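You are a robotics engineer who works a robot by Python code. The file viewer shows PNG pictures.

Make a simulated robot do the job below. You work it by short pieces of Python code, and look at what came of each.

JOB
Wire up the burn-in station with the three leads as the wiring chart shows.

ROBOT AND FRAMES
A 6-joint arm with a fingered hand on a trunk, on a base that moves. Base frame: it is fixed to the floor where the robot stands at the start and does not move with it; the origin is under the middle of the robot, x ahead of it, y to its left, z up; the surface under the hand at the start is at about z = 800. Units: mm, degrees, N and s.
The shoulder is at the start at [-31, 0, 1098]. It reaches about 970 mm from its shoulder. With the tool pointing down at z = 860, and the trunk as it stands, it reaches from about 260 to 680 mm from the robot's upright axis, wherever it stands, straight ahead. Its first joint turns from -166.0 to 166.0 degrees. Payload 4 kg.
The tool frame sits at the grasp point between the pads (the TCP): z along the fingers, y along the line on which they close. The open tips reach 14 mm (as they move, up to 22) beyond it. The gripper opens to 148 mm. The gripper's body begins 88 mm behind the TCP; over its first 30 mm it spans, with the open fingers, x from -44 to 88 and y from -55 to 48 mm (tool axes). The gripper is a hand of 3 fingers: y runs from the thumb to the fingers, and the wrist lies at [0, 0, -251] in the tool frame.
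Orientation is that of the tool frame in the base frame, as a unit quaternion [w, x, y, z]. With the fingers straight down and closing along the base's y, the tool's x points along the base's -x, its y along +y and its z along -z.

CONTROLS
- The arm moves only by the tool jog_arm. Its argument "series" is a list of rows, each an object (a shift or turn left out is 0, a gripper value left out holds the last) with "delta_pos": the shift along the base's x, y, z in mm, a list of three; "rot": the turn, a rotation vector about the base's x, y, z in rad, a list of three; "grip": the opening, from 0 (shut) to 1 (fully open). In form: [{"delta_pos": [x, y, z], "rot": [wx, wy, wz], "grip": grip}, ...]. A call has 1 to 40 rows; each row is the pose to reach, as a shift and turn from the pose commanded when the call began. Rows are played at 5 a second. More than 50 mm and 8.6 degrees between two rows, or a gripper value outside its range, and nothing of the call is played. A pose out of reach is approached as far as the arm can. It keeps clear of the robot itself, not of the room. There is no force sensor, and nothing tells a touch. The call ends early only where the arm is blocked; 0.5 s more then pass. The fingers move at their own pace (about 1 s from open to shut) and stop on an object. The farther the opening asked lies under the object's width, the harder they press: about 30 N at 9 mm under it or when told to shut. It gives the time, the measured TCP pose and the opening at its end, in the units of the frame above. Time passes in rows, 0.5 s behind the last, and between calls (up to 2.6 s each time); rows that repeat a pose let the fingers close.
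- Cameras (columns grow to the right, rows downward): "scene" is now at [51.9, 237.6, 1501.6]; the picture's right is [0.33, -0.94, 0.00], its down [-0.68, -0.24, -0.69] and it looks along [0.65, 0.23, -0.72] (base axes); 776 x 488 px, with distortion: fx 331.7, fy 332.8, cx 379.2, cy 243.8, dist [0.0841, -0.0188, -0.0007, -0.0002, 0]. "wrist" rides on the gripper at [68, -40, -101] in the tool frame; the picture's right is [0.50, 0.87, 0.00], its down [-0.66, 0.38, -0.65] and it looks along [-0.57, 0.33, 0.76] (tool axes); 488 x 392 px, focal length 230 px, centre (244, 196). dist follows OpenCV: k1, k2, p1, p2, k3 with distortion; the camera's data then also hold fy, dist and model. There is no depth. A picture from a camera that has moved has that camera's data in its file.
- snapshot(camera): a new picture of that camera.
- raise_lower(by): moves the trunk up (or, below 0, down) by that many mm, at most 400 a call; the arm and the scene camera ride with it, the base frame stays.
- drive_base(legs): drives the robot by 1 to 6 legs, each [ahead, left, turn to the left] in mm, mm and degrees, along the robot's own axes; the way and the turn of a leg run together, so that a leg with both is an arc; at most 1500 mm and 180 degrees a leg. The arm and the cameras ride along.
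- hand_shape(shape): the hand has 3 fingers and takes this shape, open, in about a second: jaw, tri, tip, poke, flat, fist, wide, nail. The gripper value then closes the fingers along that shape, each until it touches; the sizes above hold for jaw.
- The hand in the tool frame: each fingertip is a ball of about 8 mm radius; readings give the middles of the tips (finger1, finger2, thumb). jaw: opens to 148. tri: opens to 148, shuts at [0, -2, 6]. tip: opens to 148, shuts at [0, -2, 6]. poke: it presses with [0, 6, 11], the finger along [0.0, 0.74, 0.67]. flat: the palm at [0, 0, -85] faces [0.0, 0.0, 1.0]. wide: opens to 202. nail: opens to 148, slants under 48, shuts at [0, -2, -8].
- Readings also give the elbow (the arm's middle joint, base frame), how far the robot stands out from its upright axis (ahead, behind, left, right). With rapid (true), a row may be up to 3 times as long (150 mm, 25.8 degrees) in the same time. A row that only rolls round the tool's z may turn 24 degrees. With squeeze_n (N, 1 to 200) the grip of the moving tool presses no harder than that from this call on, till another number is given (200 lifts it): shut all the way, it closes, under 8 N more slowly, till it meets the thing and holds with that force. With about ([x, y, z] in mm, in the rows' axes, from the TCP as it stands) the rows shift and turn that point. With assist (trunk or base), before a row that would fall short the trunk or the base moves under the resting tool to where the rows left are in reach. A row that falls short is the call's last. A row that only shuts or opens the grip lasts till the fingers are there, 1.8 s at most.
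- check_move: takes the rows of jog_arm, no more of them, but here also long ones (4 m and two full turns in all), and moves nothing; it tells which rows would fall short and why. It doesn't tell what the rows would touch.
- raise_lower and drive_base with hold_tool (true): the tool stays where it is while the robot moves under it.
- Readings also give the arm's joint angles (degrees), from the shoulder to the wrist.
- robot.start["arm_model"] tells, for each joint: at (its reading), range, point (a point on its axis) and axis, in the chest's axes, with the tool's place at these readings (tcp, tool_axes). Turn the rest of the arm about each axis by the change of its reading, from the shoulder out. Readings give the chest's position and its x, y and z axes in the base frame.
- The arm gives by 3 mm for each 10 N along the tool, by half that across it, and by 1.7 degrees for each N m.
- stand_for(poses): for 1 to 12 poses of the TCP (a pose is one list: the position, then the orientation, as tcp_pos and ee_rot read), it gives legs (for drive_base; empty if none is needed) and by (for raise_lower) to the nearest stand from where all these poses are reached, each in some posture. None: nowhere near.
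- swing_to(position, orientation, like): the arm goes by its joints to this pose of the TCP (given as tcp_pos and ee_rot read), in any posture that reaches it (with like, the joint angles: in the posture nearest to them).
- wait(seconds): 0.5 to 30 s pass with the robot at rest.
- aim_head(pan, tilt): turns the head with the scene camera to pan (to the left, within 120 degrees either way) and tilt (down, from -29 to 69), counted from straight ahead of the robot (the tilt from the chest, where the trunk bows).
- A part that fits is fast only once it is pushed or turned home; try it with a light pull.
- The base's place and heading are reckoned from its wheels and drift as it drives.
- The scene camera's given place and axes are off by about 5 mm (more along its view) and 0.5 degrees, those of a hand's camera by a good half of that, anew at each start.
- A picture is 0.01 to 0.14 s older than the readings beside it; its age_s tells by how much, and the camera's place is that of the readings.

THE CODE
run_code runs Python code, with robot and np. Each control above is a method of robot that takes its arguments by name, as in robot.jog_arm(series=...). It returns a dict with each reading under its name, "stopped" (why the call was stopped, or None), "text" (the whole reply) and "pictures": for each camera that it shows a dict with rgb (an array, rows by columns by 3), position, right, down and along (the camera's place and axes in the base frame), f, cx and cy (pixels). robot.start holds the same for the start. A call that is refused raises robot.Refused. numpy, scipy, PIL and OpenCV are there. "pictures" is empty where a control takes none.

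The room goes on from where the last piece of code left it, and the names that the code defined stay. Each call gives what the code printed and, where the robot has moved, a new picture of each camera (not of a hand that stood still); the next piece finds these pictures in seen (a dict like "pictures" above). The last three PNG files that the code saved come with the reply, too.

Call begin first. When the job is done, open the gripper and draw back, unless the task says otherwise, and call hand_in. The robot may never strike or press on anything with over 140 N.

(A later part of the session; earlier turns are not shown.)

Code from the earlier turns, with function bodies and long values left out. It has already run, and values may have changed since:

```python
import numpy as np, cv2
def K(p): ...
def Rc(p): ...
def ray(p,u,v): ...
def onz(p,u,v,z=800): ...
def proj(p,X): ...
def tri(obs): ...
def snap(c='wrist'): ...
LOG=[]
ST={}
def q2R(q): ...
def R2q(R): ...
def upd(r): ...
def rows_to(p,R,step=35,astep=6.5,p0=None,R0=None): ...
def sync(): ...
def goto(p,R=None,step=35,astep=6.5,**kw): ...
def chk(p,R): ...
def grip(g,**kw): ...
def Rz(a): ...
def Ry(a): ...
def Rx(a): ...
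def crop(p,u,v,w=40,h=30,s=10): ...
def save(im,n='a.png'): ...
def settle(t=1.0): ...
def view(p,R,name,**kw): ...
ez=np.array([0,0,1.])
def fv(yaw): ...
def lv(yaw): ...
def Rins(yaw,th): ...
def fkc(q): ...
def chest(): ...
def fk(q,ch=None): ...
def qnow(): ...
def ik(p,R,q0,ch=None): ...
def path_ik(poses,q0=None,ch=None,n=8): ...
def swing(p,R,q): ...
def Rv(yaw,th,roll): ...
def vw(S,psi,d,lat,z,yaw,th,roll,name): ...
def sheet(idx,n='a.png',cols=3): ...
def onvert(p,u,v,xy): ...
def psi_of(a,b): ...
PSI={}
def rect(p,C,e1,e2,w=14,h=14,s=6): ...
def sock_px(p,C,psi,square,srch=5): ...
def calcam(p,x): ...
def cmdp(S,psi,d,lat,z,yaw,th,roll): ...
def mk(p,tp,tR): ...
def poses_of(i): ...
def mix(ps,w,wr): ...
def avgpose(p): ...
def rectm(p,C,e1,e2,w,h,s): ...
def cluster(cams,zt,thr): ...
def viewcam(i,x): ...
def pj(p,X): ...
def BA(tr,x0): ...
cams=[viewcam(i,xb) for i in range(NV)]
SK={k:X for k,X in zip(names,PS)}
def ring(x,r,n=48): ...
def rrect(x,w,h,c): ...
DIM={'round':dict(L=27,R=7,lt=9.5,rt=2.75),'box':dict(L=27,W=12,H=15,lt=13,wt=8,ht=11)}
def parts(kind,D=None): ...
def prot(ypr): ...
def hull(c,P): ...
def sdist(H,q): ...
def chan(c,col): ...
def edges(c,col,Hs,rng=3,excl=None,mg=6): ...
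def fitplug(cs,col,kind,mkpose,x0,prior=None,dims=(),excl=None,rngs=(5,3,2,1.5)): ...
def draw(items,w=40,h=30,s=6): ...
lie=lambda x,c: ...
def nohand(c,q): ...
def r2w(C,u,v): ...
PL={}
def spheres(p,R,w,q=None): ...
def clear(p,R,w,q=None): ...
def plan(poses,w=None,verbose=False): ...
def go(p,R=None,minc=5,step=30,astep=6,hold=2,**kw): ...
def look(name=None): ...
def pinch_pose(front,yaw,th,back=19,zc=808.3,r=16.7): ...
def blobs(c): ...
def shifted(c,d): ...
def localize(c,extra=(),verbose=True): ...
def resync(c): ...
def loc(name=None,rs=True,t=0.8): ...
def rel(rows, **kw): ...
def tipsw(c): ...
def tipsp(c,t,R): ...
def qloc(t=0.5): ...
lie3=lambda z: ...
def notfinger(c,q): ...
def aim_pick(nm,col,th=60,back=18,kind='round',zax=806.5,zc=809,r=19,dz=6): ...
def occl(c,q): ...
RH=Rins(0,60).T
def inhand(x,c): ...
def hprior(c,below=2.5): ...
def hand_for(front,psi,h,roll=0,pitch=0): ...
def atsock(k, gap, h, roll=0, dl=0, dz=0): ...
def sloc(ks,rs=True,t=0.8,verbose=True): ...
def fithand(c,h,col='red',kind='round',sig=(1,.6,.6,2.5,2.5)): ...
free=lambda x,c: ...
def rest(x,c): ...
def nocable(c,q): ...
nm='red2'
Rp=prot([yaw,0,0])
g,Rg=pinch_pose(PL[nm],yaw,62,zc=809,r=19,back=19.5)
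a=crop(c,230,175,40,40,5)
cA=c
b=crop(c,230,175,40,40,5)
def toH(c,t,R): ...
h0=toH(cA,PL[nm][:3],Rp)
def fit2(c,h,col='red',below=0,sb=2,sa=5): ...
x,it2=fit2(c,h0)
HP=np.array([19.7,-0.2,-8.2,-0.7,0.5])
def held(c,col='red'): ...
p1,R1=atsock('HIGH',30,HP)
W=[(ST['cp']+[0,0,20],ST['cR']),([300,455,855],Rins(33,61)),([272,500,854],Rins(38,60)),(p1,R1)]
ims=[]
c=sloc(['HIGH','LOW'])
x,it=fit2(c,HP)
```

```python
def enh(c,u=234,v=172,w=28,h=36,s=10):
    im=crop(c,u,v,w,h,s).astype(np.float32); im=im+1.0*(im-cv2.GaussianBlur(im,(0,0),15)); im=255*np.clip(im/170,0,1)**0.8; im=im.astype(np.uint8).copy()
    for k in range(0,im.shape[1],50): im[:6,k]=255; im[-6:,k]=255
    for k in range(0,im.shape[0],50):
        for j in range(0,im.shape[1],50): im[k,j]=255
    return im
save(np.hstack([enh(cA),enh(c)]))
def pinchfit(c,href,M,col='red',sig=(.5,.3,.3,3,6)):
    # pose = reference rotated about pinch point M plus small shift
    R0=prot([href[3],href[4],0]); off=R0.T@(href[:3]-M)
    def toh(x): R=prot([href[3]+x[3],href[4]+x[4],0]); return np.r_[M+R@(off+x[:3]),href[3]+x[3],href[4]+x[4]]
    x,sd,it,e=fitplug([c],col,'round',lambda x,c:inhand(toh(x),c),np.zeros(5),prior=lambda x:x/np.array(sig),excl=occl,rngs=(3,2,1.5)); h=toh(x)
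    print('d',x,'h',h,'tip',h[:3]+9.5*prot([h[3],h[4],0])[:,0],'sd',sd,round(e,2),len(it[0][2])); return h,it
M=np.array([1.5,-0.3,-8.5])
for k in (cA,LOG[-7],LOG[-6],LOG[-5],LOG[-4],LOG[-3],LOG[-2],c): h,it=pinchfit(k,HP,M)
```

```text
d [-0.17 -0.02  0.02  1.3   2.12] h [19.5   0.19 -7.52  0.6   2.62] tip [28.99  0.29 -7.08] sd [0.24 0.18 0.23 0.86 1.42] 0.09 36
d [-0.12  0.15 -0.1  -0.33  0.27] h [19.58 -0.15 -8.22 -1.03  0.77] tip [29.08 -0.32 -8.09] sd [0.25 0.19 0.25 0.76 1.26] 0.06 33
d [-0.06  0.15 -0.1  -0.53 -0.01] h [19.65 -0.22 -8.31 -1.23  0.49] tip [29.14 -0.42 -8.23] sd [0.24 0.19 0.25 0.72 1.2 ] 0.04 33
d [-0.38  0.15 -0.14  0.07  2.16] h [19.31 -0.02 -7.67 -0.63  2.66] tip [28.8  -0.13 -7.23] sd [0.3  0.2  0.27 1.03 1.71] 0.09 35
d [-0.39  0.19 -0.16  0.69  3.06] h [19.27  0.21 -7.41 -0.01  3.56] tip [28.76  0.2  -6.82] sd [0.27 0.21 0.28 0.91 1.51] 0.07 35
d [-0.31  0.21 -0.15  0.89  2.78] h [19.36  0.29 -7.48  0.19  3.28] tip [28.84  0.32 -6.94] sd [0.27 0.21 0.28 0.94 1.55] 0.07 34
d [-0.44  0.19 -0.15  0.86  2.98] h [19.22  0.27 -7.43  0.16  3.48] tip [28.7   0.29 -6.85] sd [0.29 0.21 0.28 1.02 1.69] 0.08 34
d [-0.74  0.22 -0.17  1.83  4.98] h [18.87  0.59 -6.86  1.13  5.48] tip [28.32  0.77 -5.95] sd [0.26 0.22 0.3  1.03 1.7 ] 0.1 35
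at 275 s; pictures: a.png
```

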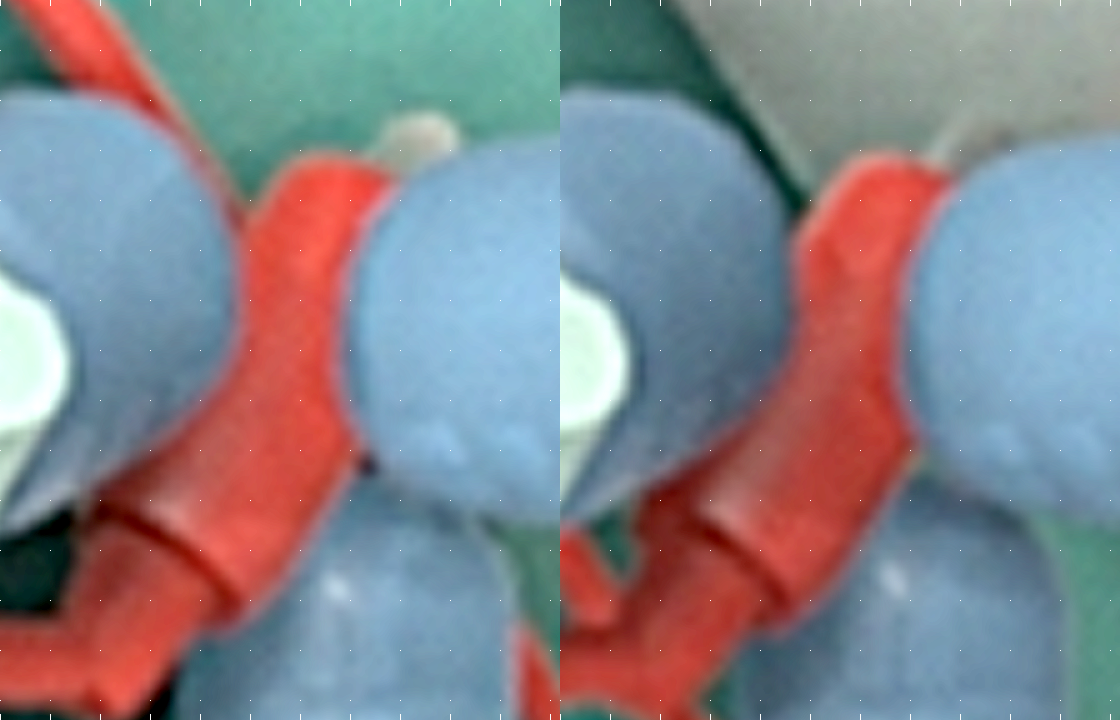

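```python
HP=np.array([19.6,-0.15,-7.95,-0.5,1.5])
def track(c0,c1,u,v,w=6,h=6):
    a=c0['rgb'][v-h:v+h+1,u-w:u+w+1,0].astype(np.float32); s=8
    A=crop({'rgb':c0['rgb']},u,v,w,h,s)[...,0].astype(np.float32); B=crop({'rgb':c1['rgb']},u,v,w+6,h+6,s)[...,0].astype(np.float32)
    r=cv2.matchTemplate(B,A,cv2.TM_CCOEFF_NORMED); j,i=np.unravel_index(r.argmax(),r.shape); return np.array([i/s-6,j/s-6]),round(float(r.max()),2)
def plug_rel(c,k,h):
    t,R=inhand(h,c); Rs=prot([PSI[k],0,0]); d=Rs.T@R[:,0]; return Rs.T@(t+DIM['round']['lt']*R[:,0]-SK[k]),np.degrees([d[1],d[2]])
go(*atsock('HIGH',20,HP),minc=0,step=5); c=sloc(['HIGH','LOW']); print(plug_rel(c,'HIGH',HP))
go(*atsock('HIGH',14,HP),minc=0,step=5); c0=sloc(['LOW'],rs=False); print(plug_rel(c0,'HIGH',HP)); ims=[enh(c0,238,165,28,40,6)]
for gap in (11,9,7):
    go(*atsock('HIGH',gap,HP),minc=-3,step=5); c=sloc(['LOW'],rs=False,verbose=False); d=track(c0,c,224,193); print(gap,plug_rel(c,'HIGH',HP),d,ST['r']['width']); ims.append(enh(c,238,165,28,40,6))
    if np.linalg.norm(d[0])>1.2: break
save(np.hstack(ims))
```

```text
HIGH [257.41 139.14] off [-0.31  0.13]
loc n 7 shift [ 0.05 -0.22  0.28 -0.13 -0.04 -0.04] med 0.05
  true-cmd [-0.37 -0.22 -0.19] [-0.15 -0.08  0.04]
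(array([-10.93,   0.05,  -0.2 ]), array([ 0.04, -0.04]))
loc n 7 shift [-0.01  0.21 -0.    0.02  0.03 -0.06] med 0.12
  true-cmd [-0.1  -0.08 -0.94] [-0.03 -0.02 -0.01]
(array([-4.63, -0.02, -0.94]), array([-0.01, -0.  ]))
11 (array([-1.41,  0.1 ,  0.36]), array([0.05, 0.01])) (array([0., 0.]), 1.0) 13.6
9 (array([ 0.12, -0.02, -0.91]), array([-0.05,  0.02])) (array([-0.75,  0.5 ]), 0.98) 13.6
7 (array([ 1.99,  1.15, -0.44]), array([0.01, 0.05])) (array([-0.25,  1.88]), 0.95) 12.5
at 283 s; pictures: scene, wrist, a.png
```

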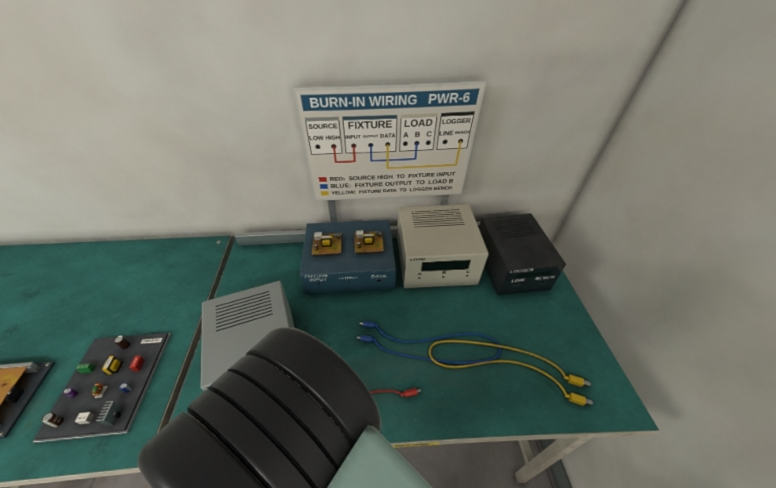

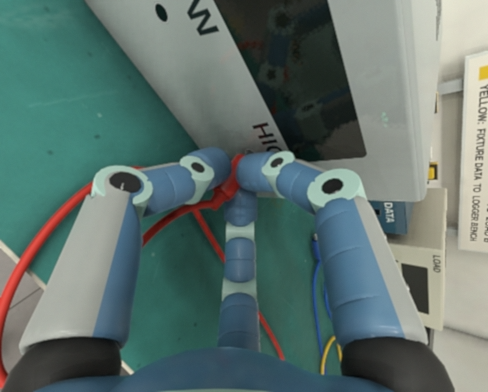

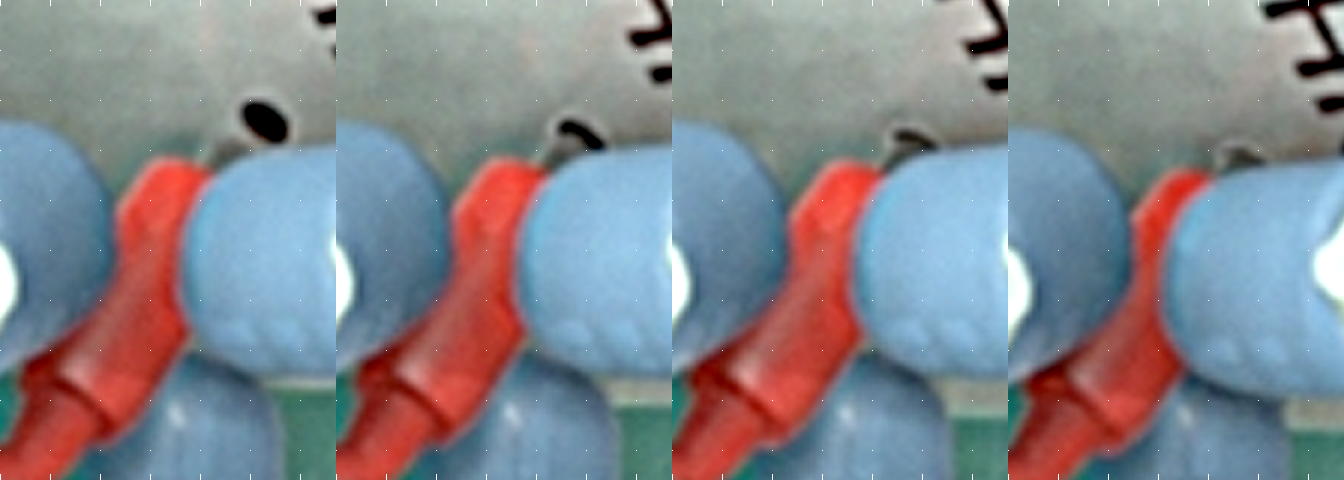

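```python
FACE={'src':('HIGH',[14],(-35,130,-30,80)),'fix':('OUTPUT',[11],(-115,115,-30,38)),'load':('B',[3],(-100,100,-30,80)),'log':('BENCH',[4],(-35,105,-30,72))}
FK_={'HIGH':'src','LOW':'src','INPUT':'fix','OUTPUT':'fix','DATA':'fix','B':'load','BENCH':'log'}
FEAT={}
ims=[]
for b,(k,idx,(l0,l1,z0,z1)) in FACE.items():
    C=SK[k]+lv(PSI[k])*(l0+l1)/2+ez*(z0+z1)/2; im,m,_=rectm(cams[idx[0]],C,-lv(PSI[k]),-ez,(l1-l0)/2,(z1-z0)/2,3)
    g=cv2.GaussianBlur(im.astype(np.float32).mean(2),(0,0),2); m=cv2.erode(m.astype(np.uint8),np.ones((35,35)),borderValue=0)
    cs_=cv2.goodFeaturesToTrack(g,40,0.08,20,mask=m,blockSize=15)[:,0]
    FEAT[b]=[C-lv(PSI[k])*((u+.5)/3-(l1-l0)/2)-ez*((v+.5)/3-(z1-z0)/2) for u,v in cs_]
    im=im.copy()
    for u,v in cs_: cv2.circle(im,(int(u),int(v)),3,(255,0,0),-1)
    ims.append(cv2.copyMakeBorder(im,0,340-im.shape[0],0,700-im.shape[1],cv2.BORDER_CONSTANT))
save(np.vstack([np.hstack(ims[:2]),np.hstack(ims[2:])]))
def face_feats(c,b):
    k,idx,_=FACE[b]; e1=-lv(PSI[k]); out=[]
    for X in FEAT[b]:
        uv=pj(c,X)[0]
        if not(12<uv[0]<476 and 12<uv[1]<380): continue
        A=rect(cams[idx[0]],X,e1,-ez,5,5,5)[0].astype(np.float32).mean(2); Bm=rect(c,X,e1,-ez,8,8,5)[0].astype(np.float32).mean(2)
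        A=cv2.GaussianBlur(A,(0,0),1.5);Bm=cv2.GaussianBlur(Bm,(0,0),1.5)
        r=cv2.matchTemplate(Bm,A,cv2.TM_CCOEFF_NORMED); j,i=np.unravel_index(r.argmax(),r.shape)
        if r.max()<0.93 or i in(0,30) or j in(0,30): continue
        di=0.5*(r[j,i-1]-r[j,i+1])/(r[j,i-1]-2*r[j,i]+r[j,i+1]); dj=0.5*(r[j-1,i]-r[j+1,i])/(r[j-1,i]-2*r[j,i]+r[j+1,i])
        out.append((X,pj(c,X+e1*((i+di)/5-3)-ez*((j+dj)/5-3))[0],0.2))
    return out
def floc(b,c=None,rs=False,t=0.8,verbose=False):
    if c is None: settle(t); c=look(); new=True
    else: new=False
    c=localize(c,face_feats(c,b),verbose)
    if new: LOG[-1]=c
    if rs: resync(c)
    return c
for k in LOG[-5:]:
    k2=floc('src',k,verbose=True); print(plug_rel(k2,'HIGH',HP))
```

```text
loc n 15 shift [ 0.14 -0.04 -0.39 -0.01 -0.04 -0.05] med 0.13
(array([-10.84,  -0.1 ,  -0.58]), array([-0.01, -0.01]))
loc n 14 shift [ 0.19  0.18 -0.5  -0.13  0.02 -0.04] med 0.14
(array([-4.38, -0.02, -1.48]), array([-0.05, -0.09]))
loc n 11 shift [ 0.25 -0.02 -0.84  0.   -0.01 -0.09] med 0.17
(array([-1.23, -0.12, -0.47]), array([-0.04,  0.02]))
loc n 11 shift [ 0.17  0.12 -0.39 -0.13  0.04 -0.05] med 0.12
(array([ 0.32, -0.07, -1.35]), array([-0.1 , -0.09]))
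loc n 10 shift [ 0.22 -0.02 -0.61 -0.03  0.03 -0.07] med 0.15
(array([ 2.14,  0.95, -1.08]), array([-0.06, -0.  ]))
at 283 s; pictures: a.png
```

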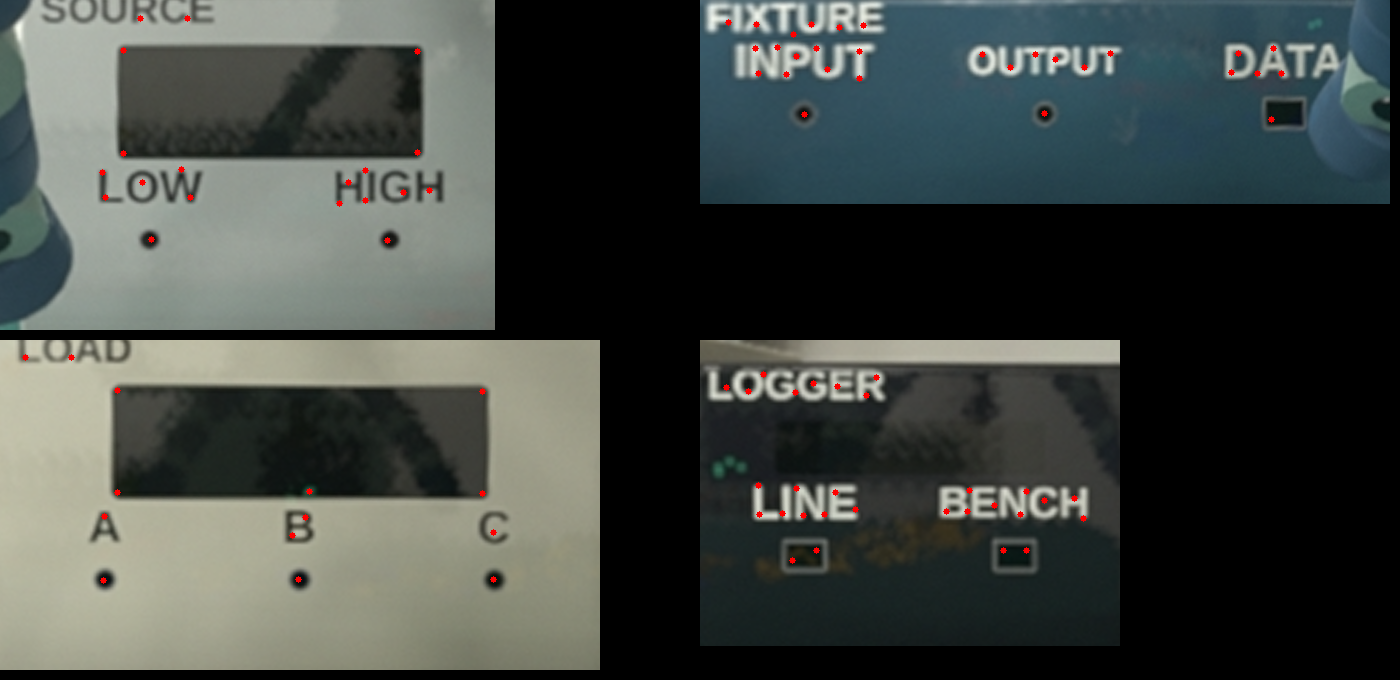

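```python
def ovl(c,k,h,u=242,v=158,w=18,hh=20,s=14,kind='round',plug=True):
    im=crop(c,u,v,w,hh,s).astype(np.float32); im=im+1.0*(im-cv2.GaussianBlur(im,(0,0),1.5*s)); im=(255*np.clip(im/170,0,1)**0.8).astype(np.uint8).copy()
    T=lambda P:np.round(((P-[u-w,v-hh])*s-.5)*16).astype(np.int32)
    Rs=prot([PSI[k],0,0]); S=(ring(0,3.25) if kind=='round' else rrect(0,12.4,8.6,.1))@Rs.T+SK[k]
    cv2.polylines(im,[T(pj(c,S))],True,(255,255,0),1,cv2.LINE_AA,4)
    if plug:
        t,R=inhand(h,c)
        for P in parts(kind)[:2]: cv2.polylines(im,[T(hull(c,P@R.T+t))],True,(255,255,255),1,cv2.LINE_AA,4)
    return im
L5=[floc('src',k) for k in LOG[-4:]]
save(np.hstack([ovl(k,'HIGH',HP,s=10) for k in L5]))
print(LOG[-2]['tips']@RH,LOG[-1]['tips']@RH)
```

```text
[[  7.9    0.13   7.48]
 [  1.34 -14.04  -8.08]
 [  1.78  12.93  -9.12]] [[  6.21  -0.03   5.36]
 [  2.04 -13.08  -8.86]
 [  1.19  11.07  -8.34]]
at 283 s; pictures: a.png
```

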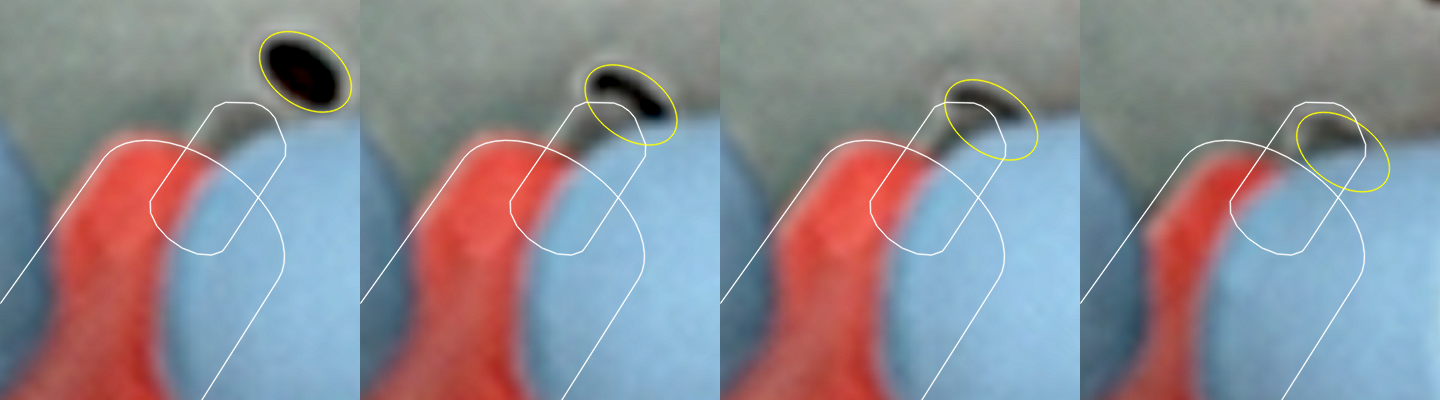

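```python
ims=[]
def step(k,gap,dl,dz,h,ref,roll=0,kind='round',**kw):
    go(*atsock(k,gap,h,roll=roll,dl=dl,dz=dz),minc=-8,step=3,**kw); c=floc(FK_[k],t=0.5); d=track(ref,c,224,193)
    print(gap,dl,dz,'->',plug_rel(c,k,h)[0],d,ST['r']['width'],(c['tips']@RH).round(1).tolist()); ims.append(ovl(c,k,h,238,168,20,32,8,kind)); return c
for a in [(7,0,0.8),(7,-0.6,1.6),(7,0,2.2)]: c=step('HIGH',*a,HP,c0)
save(np.hstack(ims))
```

```text
7 0 0.8 -> [1.9  0.82 0.04] (array([0.38, 1.  ]), 0.97) 12.3 [[6.2, -0.0, 5.4], [2.0, -13.1, -8.9], [1.2, 11.1, -8.3]]
7 -0.6 1.6 -> [2.58 0.55 1.16] (array([-0.12,  1.25]), 0.99) 14.3 [[8.6, 0.8, 6.8], [0.1, -13.2, -7.9], [0.8, 11.4, -8.8]]
7 0 2.2 -> [2.58 0.55 1.17] (array([-0.12,  1.25]), 0.99) 14.3 [[8.6, 0.8, 6.8], [0.1, -13.2, -7.9], [0.8, 11.4, -8.8]]
at 287 s; pictures: scene, wrist, a.png
```

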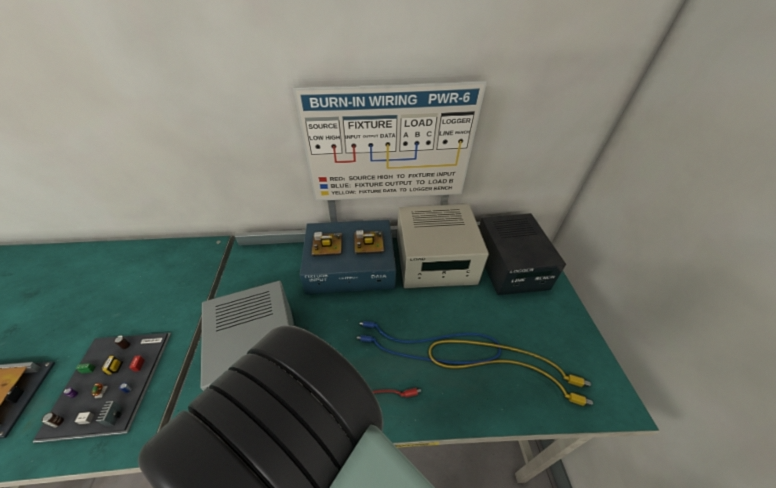

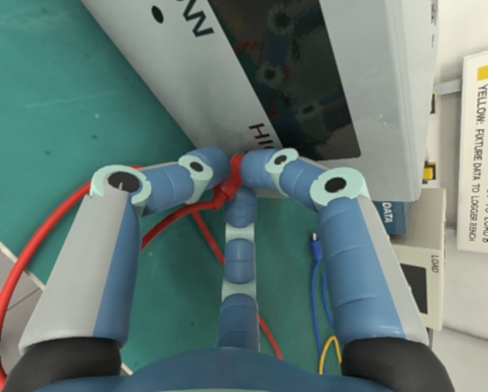

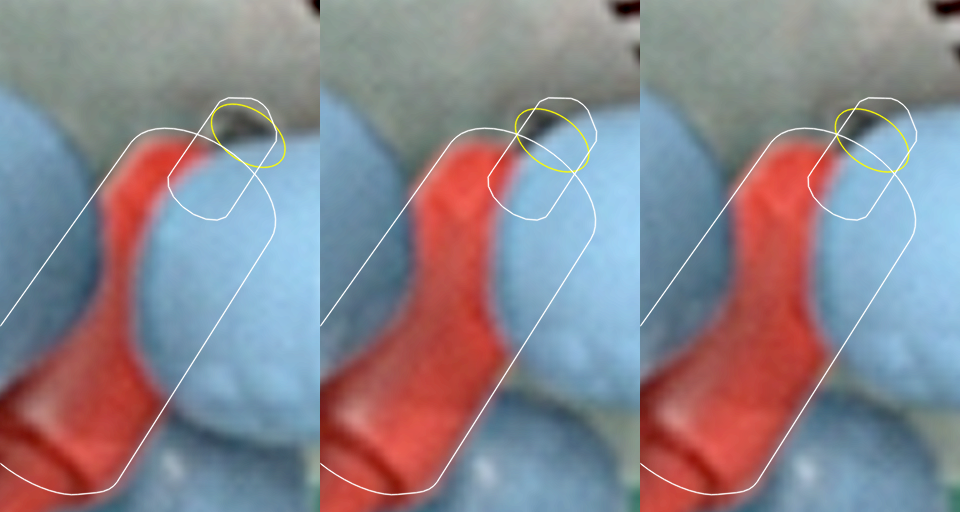

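```python
for k in [c0]+LOG[-6:-1]:
    h,it=pinchfit(k,HP,M,sig=(2,.5,.5,3,6))
k=LOG[-1]; t,R=inhand(HP,k)
for nme,X in [('front',t),('rear',t-26*R[:,0]),('tip',t+9.5*R[:,0])]: print(nme,[(pj(k,X+R[:,i])-pj(k,X))[0] for i in range(3)])
save(np.hstack([enh(c0,238,170,24,36,10),enh(LOG[-3],238,170,24,36,10),enh(LOG[-1],238,170,24,36,10)]))
```

```text
d [-0.3   0.23 -0.11  0.3   1.72] h [19.28  0.18 -7.53 -0.2   3.22] tip [28.77  0.14 -7.  ] sd [0.32 0.31 0.41 0.9  1.42] 0.05 35
d [-0.37  0.22 -0.1   0.62  2.29] h [19.2   0.27 -7.35  0.12  3.79] tip [28.67  0.29 -6.73] sd [0.32 0.3  0.41 0.93 1.49] 0.06 34
d [-0.99  0.25 -0.01  1.12  6.77] h [18.42  0.44 -5.97  0.62  8.27] tip [27.82  0.54 -4.61] sd [0.29 0.29 0.41 1.13 1.83] 0.08 38
d [-1.35 -0.2   0.23 -0.15  5.31] h [18.1  -0.38 -6.21 -0.65  6.81] tip [27.53 -0.49 -5.08] sd [0.33 0.32 0.45 1.16 1.89] 0.1 33
d [-0.98 -0.18  0.08 -1.11  1.16] h [18.59 -0.65 -7.55 -1.61  2.66] tip [28.08 -0.91 -7.11] sd [0.34 0.3  0.41 0.94 1.55] 0.11 31
d [-1.75  0.03 -0.07 -0.6  -0.16] h [17.85 -0.27 -8.11 -1.1   1.34] tip [27.35 -0.46 -7.89] sd [0.33 0.29 0.39 0.91 1.48] 0.07 33
front [array([ 0.74, -1.1 ]), array([-0.82, -1.22]), array([ 1.2 , -0.14])]
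rear [array([ 0.89, -1.32]), array([-0.99, -1.2 ]), array([1.21, 0.01])]
tip [array([ 0.69, -1.03]), array([-0.77, -1.22]), array([ 1.2 , -0.19])]
at 287 s; pictures: a.png
```

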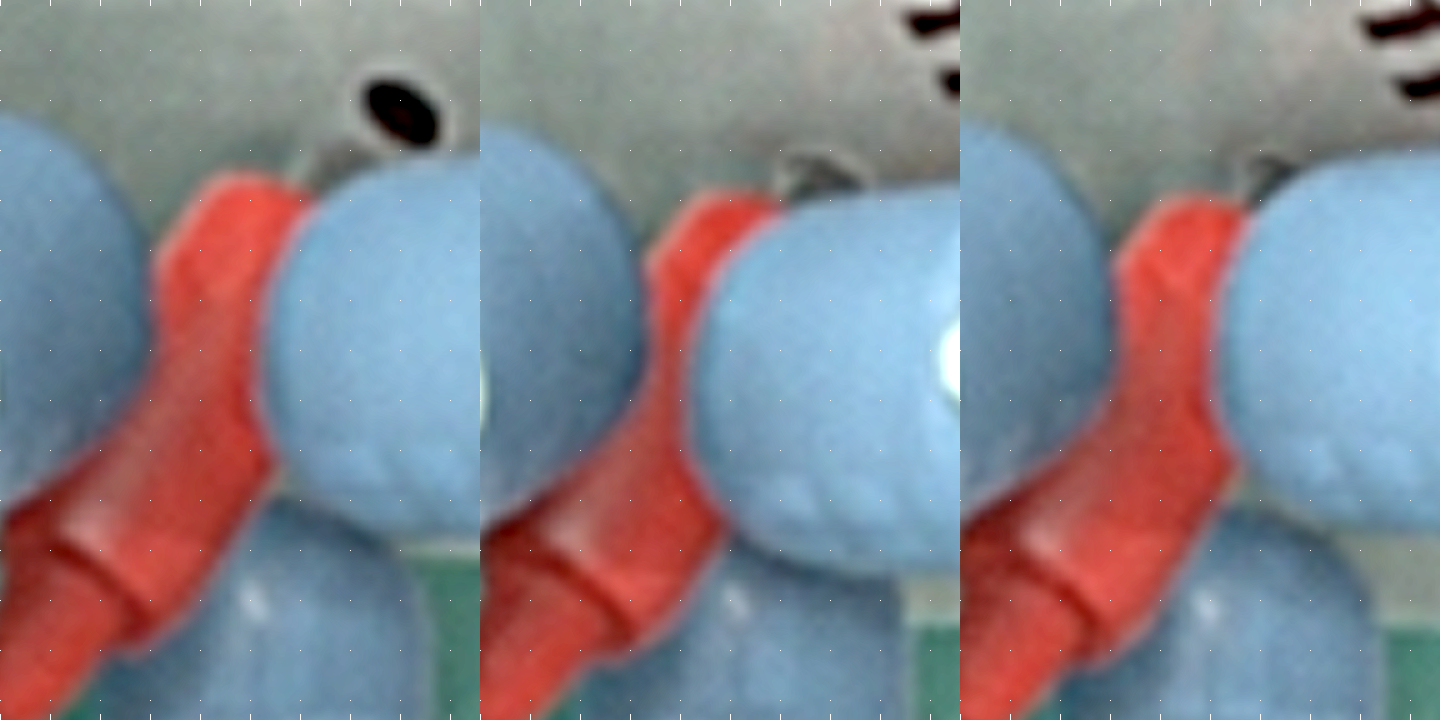

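```python
ims=[]
def step(k,gap,dl,dz,h,ref,roll=0,kind='round',col='red',**kw):
    go(*atsock(k,gap,h,roll=roll,dl=dl,dz=dz),minc=-8,step=3,**kw); c=floc(FK_[k],t=0.5)
    global HC
    R0=prot([h[3],h[4],0]); off=R0.T@(h[:3]-M)
    def toh(x): R=prot([h[3]+x[3],h[4]+x[4],0]); return np.r_[M+R@(off+x[:3]),h[3]+x[3],h[4]+x[4]]
    x,sd,it,e=fitplug([c],col,'round',lambda x,c:inhand(toh(x),c),ST.get('dx',np.zeros(5)),prior=lambda x:x/np.array([4,.5,.6,3,6]),excl=occl,rngs=(4,3,2,1.5)); HC=toh(x); ST['dx']=x
    print((gap,dl,dz),'hand',plug_rel(c,k,h)[0],'slip',x.round(1),'tip',plug_rel(c,k,HC)[0],'w',ST['r']['width'],(c['tips']@RH).round(1).tolist()); ims.append(ovl(c,k,HC,236,172,22,36,8,kind)); return c
ST['dx']=np.array([-1.7,0,0,0,0])
for a in [(5,-0.6,1.3),(3,-0.6,1.3)]:
    c=step('HIGH',*a,HP,c0)
    if ST['dx'][0]<-3.2: break
save(np.hstack(ims))
```

```text
(5, -0.6, 1.3) hand [ 3.42 -0.18  1.19] slip [-2.1 -0.3  0.3  0.9 -3.1] tip [ 1.34 -0.06  0.12] w 13.8 [[4.7, 0.4, 4.1], [1.7, -13.2, -6.6], [1.6, 11.1, -7.6]]
(3, -0.6, 1.3) hand [ 4.52 -0.14  1.36] slip [-2.1 -0.3 -0.   0.3 -4.2] tip [ 2.37 -0.26 -0.53] w 13.7 [[4.7, 0.4, 4.1], [1.7, -13.2, -6.6], [1.6, 11.1, -7.6]]
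at 290 s; pictures: scene, wrist, a.png
```

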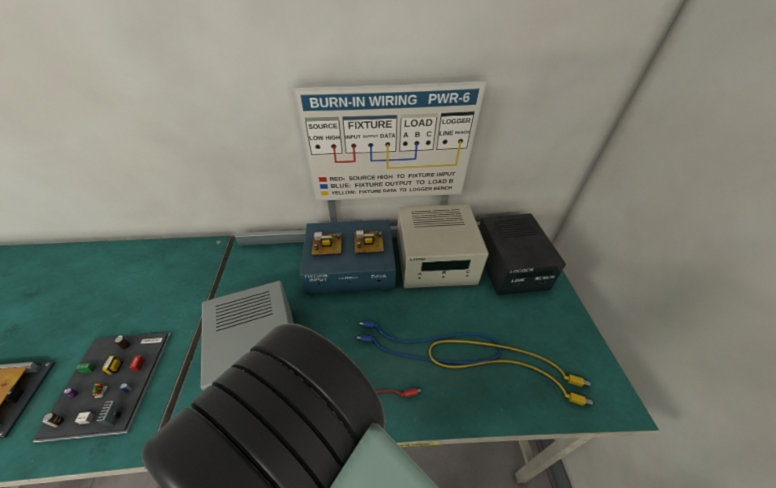

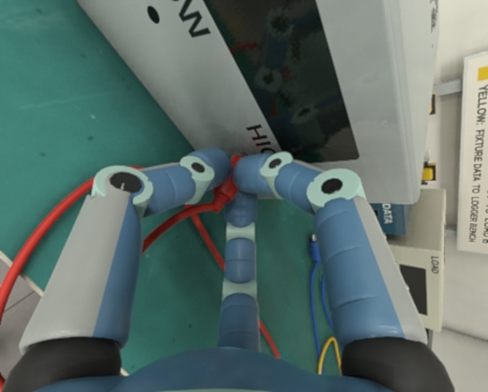

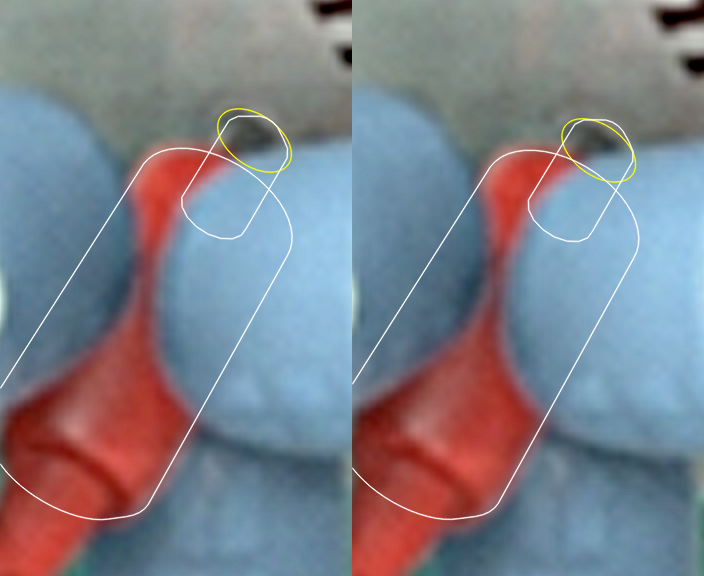

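```python
ims=[]
for a in [(1,-0.6,1.0),(-1,-0.6,1.0),(-3,-0.6,1.0)]:
    c=step('HIGH',*a,HP,c0); lag=(9.5-a[0])-plug_rel(c,'HIGH',HP)[0][0]; print('   lag',round(lag,1))
    if ST['dx'][0]<-4.5 or lag>4.5: break
save(np.hstack(ims))
```

```text
(1, -0.6, 1.0) hand [ 5.66 -0.08  1.06] slip [-2.7  0.1 -0.1 -0.1 -6.6] tip [ 2.79 -0.07 -1.89] w 13.6 [[4.7, 0.4, 4.1], [0.3, -13.7, -8.0], [1.6, 11.1, -7.6]]
   lag 2.8
(-1, -0.6, 1.0) hand [ 6.73 -0.51  1.32] slip [-2.8  0.1 -0.3  0.5 -5.4] tip [ 3.77 -0.23 -1.3 ] w 13.8 [[3.6, 0.8, 4.2], [0.9, -12.3, -7.8], [1.6, 11.1, -7.6]]
   lag 3.8
(-3, -0.6, 1.0) hand [ 7.86 -0.02  0.94] slip [-3.5  0.1 -0.4 -0.5 -2.3] tip [ 4.34 -0.12 -0.47] w 13.9 [[3.6, 0.8, 4.2], [0.9, -12.3, -7.8], [1.6, 11.1, -7.6]]
   lag 4.6
at 294 s; pictures: scene, wrist, a.png
```

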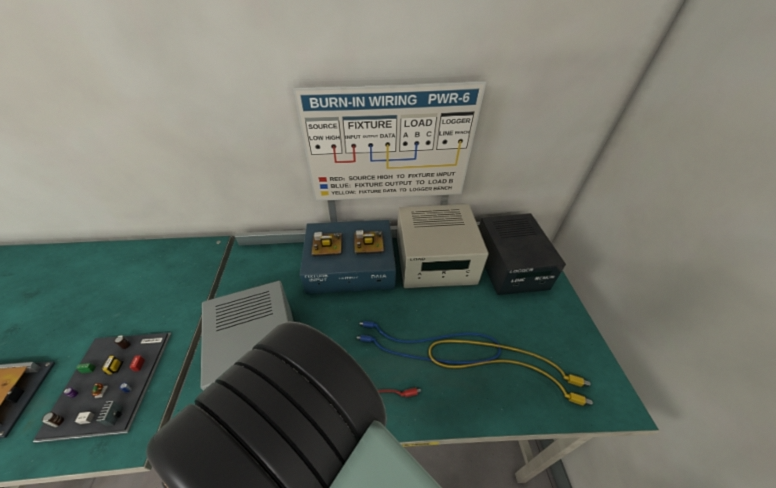

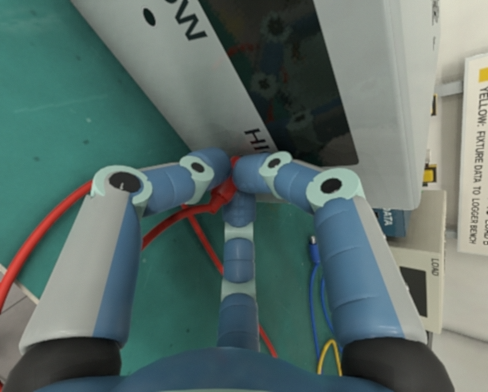

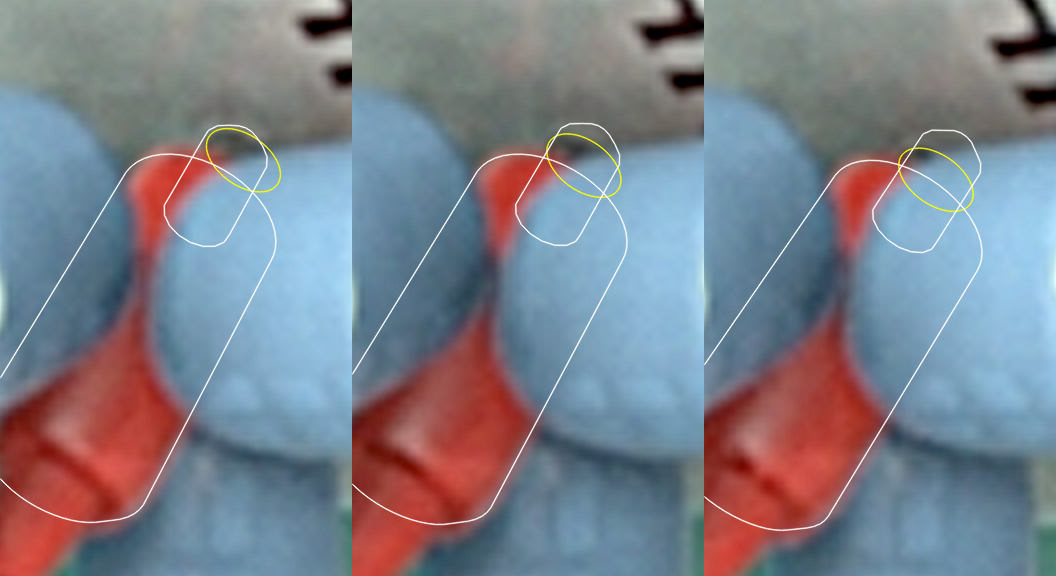

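```python
def boxcheck(c,b):
    a=localize(c,(),False); ff=face_feats(a,b); e=np.array([uv-pj(a,X)[0] for X,uv,_ in ff]); print('face px offset vs bench',np.median(e,0),len(e))
raw=LOG[-1]; boxcheck(c0,'src'); boxcheck(raw,'src'); print(raw['tp']-raw['cp'])
ims=[]
for a in [(0,-0.6,1.0),(2,-0.6,1.0)]:
    c=step('HIGH',*a,HP,c0); lag=(9.5-a[0])-plug_rel(c,'HIGH',HP)[0][0]; print('   lag',round(lag,1))
save(np.hstack(ims))
```

```text
face px offset vs bench [0.67 0.15] 7
face px offset vs bench [ 0.21 -0.21] 5
[-3.75 -2.97  0.88]
(0, -0.6, 1.0) hand [7.43 0.28 0.59] slip [-2.8 -0.  -0.4 -1.3 -1.7] tip [ 4.62 -0.3  -0.56] w 13.6 [[3.6, 0.8, 4.2], [0.9, -12.3, -7.8], [1.6, 11.1, -7.6]]
   lag 2.1
(2, -0.6, 1.0) hand [ 6.75 -0.08  0.96] slip [-2.2  0.  -0.4 -0.8 -3.1] tip [ 4.48 -0.41 -0.81] w 13.5 [[7.7, -0.1, 6.5], [2.1, -12.7, -9.0], [1.5, 11.7, -9.4]]
   lag 0.8
at 297 s; pictures: scene, wrist, a.png
```

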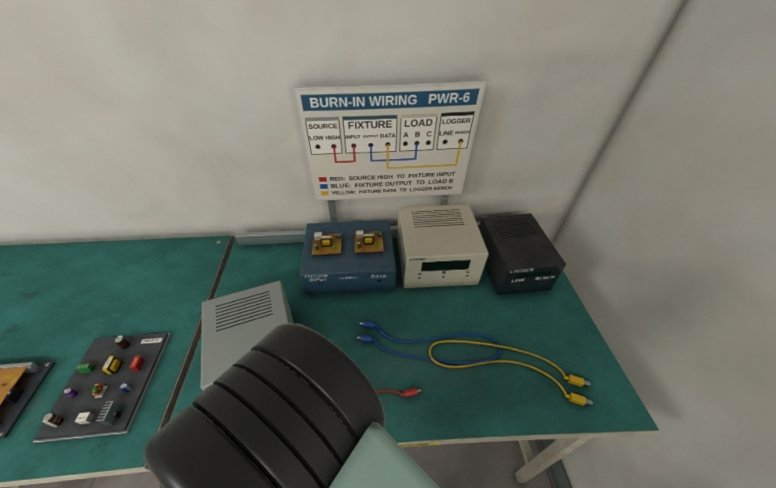

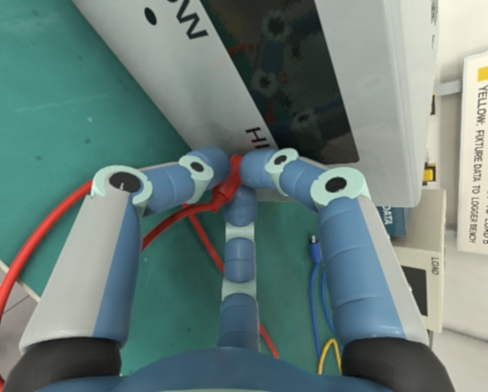

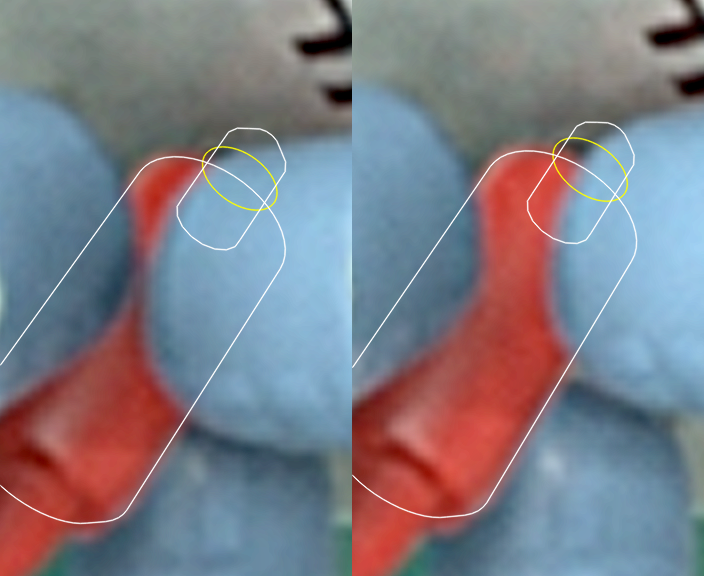

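```python
ims=[]
for a in [(-3,-0.6,1.0),(-5,-0.6,1.0),(-7,-0.6,1.0),(-9,-0.6,1.0)]:
    c=step('HIGH',*a,HP,c0); lag=(9.5-a[0])-plug_rel(c,'HIGH',HP)[0][0]; print('   lag',round(lag,1))
    if ST['dx'][0]<-6 or lag>8 or plug_rel(c,'HIGH',HC)[0][0]>9.2: break
boxcheck(c,'src'); save(np.hstack(ims))
```

```text
(-3, -0.6, 1.0) hand [11.19  0.15  0.07] slip [-6.1 -0.2 -1.5 13.6 12.3] tip [4.23 4.91 3.21] w 13.2 [[5.0, 0.8, 4.5], [0.7, -11.8, -7.6], [1.6, 11.6, -8.0]]
   lag 1.3
face px offset vs bench [ 0.28 -0.44] 5
at 298 s; pictures: scene, wrist, a.png
```

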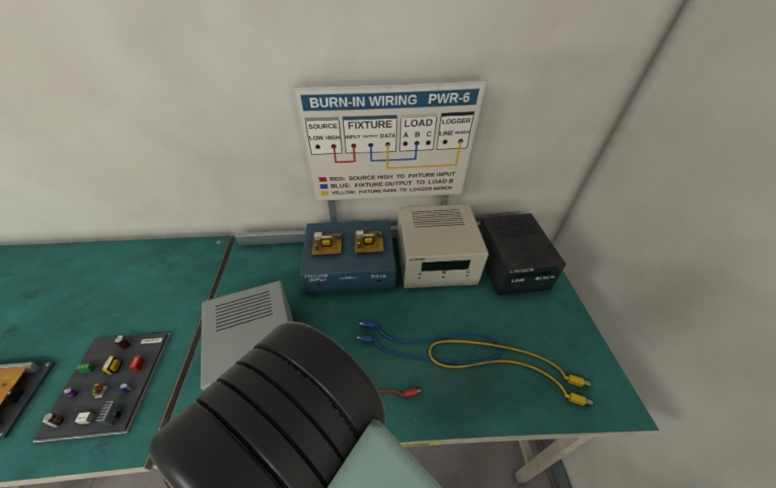

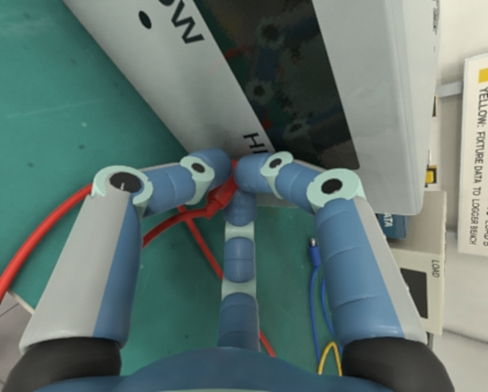

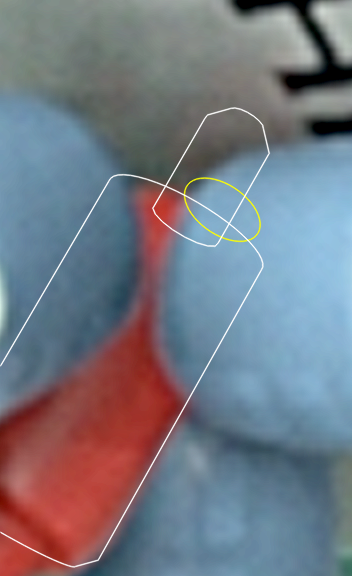

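```python
grip(34/148); settle(1)
go(*atsock('HIGH',6,HP,dl=-0.5,dz=-2),minc=-2,step=4); c=floc('src',rs=True)
def insock(k): return lambda x,c:(SK[k]+prot([PSI[k],0,0])@np.array([-x[0],x[3],x[4]]),prot([PSI[k]+x[1],x[2],0]))
def sockfit(cs,k,col,gap0,kind='round'):
    x,sd,it,e=fitplug(cs,col,kind,insock(k),[gap0,0,0,0,0],prior=lambda x:np.r_[x[1:3]/4,x[3:5]/0.3],excl=occl,rngs=(5,3,2,1.5)); print('gap,yaw,pitch,l,z',x,sd,round(e,2)); return x,it
x,it=sockfit([c],'HIGH','red',4.5); save(np.hstack([draw(it,35,35,8),enh(c,238,165,35,35,8)]))
```

```text
gap,yaw,pitch,l,z [ 3.66  0.79  1.76 -0.96 -1.74] [0.27 0.77 1.08 0.2  0.28] 0.13
at 303 s; pictures: scene, wrist, a.png
```

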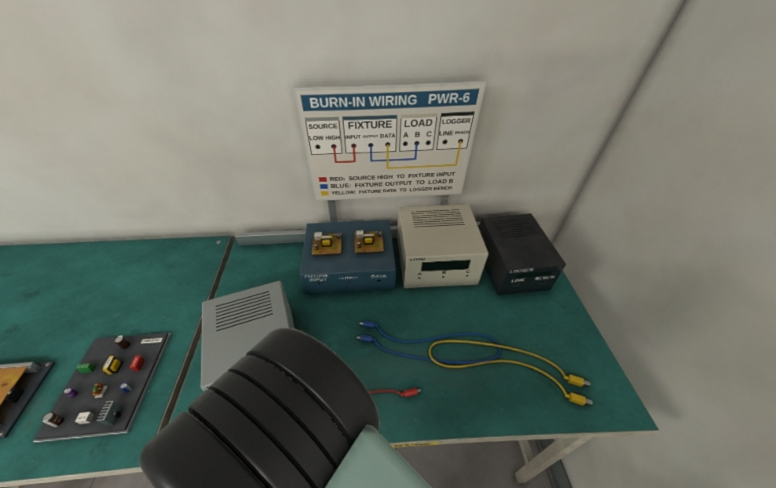

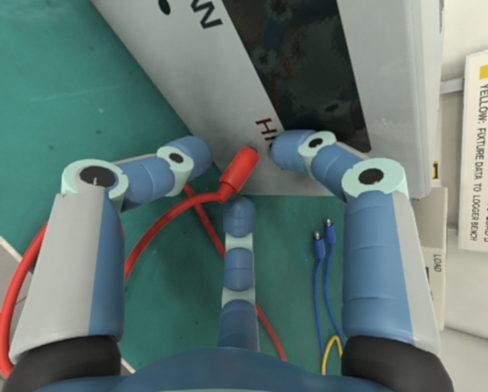

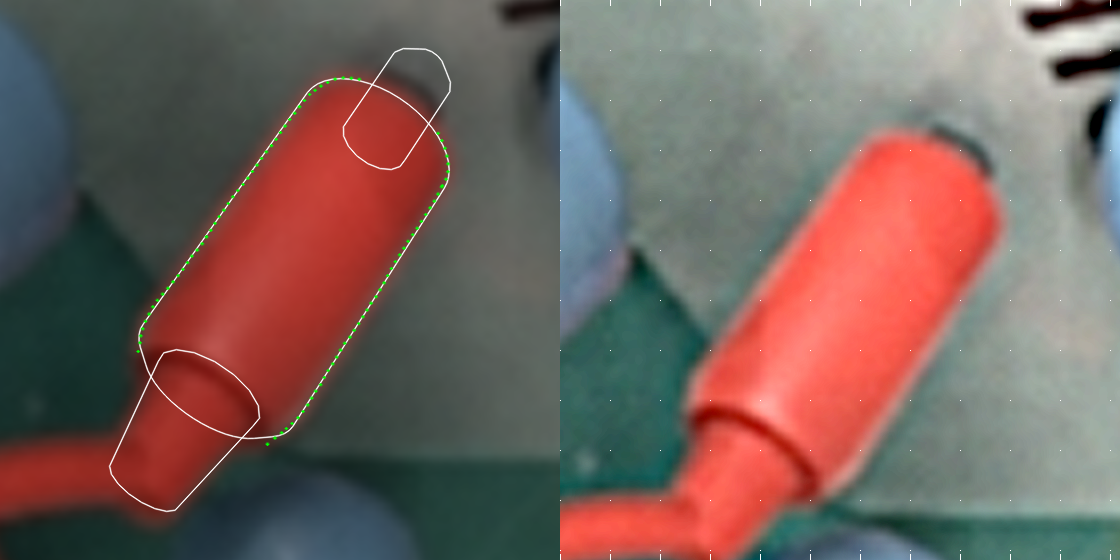

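```python
HT=np.array([21.3,0,-4.2,0,0])
go(*atsock('HIGH',4.7,HT),minc=-2,step=3); c=floc('src',rs=True); print(plug_rel(c,'HIGH',HT))
grip(0,squeeze_n=25); c1=floc('src',t=1.5); print(ST['r']['width'],(c1['tips']@RH).round(1),plug_rel(c1,'HIGH',HT))
ims=[enh(c1,236,172,24,36,8)]
def push(k,gap,h,ref,roll=0,dl=0,dz=0,uv=(228,190)):
    go(*atsock(k,gap,h,roll=roll,dl=dl,dz=dz),minc=-14,step=1.5); c=floc(FK_[k],t=0.5); t,R=inhand(h,c); r=prot([PSI[k],0,0]).T@(t-SK[k]); d=track(ref,c,*uv)
    print('cmd gap',gap,'hand gap',round(-r[0],2),'l,z',r[1:],'lag',round(-r[0]-gap,1),'slip px',d,'w',ST['r']['width']); ims.append(enh(c,236,172,24,36,8)); return c,-r[0]-gap,d[0]
for gap in (1,-2,-4):
    c,lag,d=push('HIGH',gap,HT,c1)
    if np.linalg.norm(d)>4: break
save(np.hstack(ims))
```

```text
(array([ 5.97, -0.24,  0.71]), array([0.02, 0.04]))
10.0 [[ 11.    0.    6.2]
 [  1.9 -11.6  -7.1]
 [  2.    9.7  -7.5]] (array([9.31, 0.06, 0.27]), array([-0.04, -0.05]))
cmd gap 1 hand gap -0.42 l,z [0.52 0.4 ] lag -1.4 slip px (array([-1.25,  0.5 ]), 0.99) w 9.9
cmd gap -2 hand gap -0.81 l,z [0.53 0.42] lag 1.2 slip px (array([-1.88,  0.75]), 0.99) w 10.0
cmd gap -4 hand gap -1.47 l,z [0.77 0.54] lag 2.5 slip px (array([-2.12,  1.12]), 0.99) w 10.3
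at 313 s; pictures: scene, wrist, a.png
```

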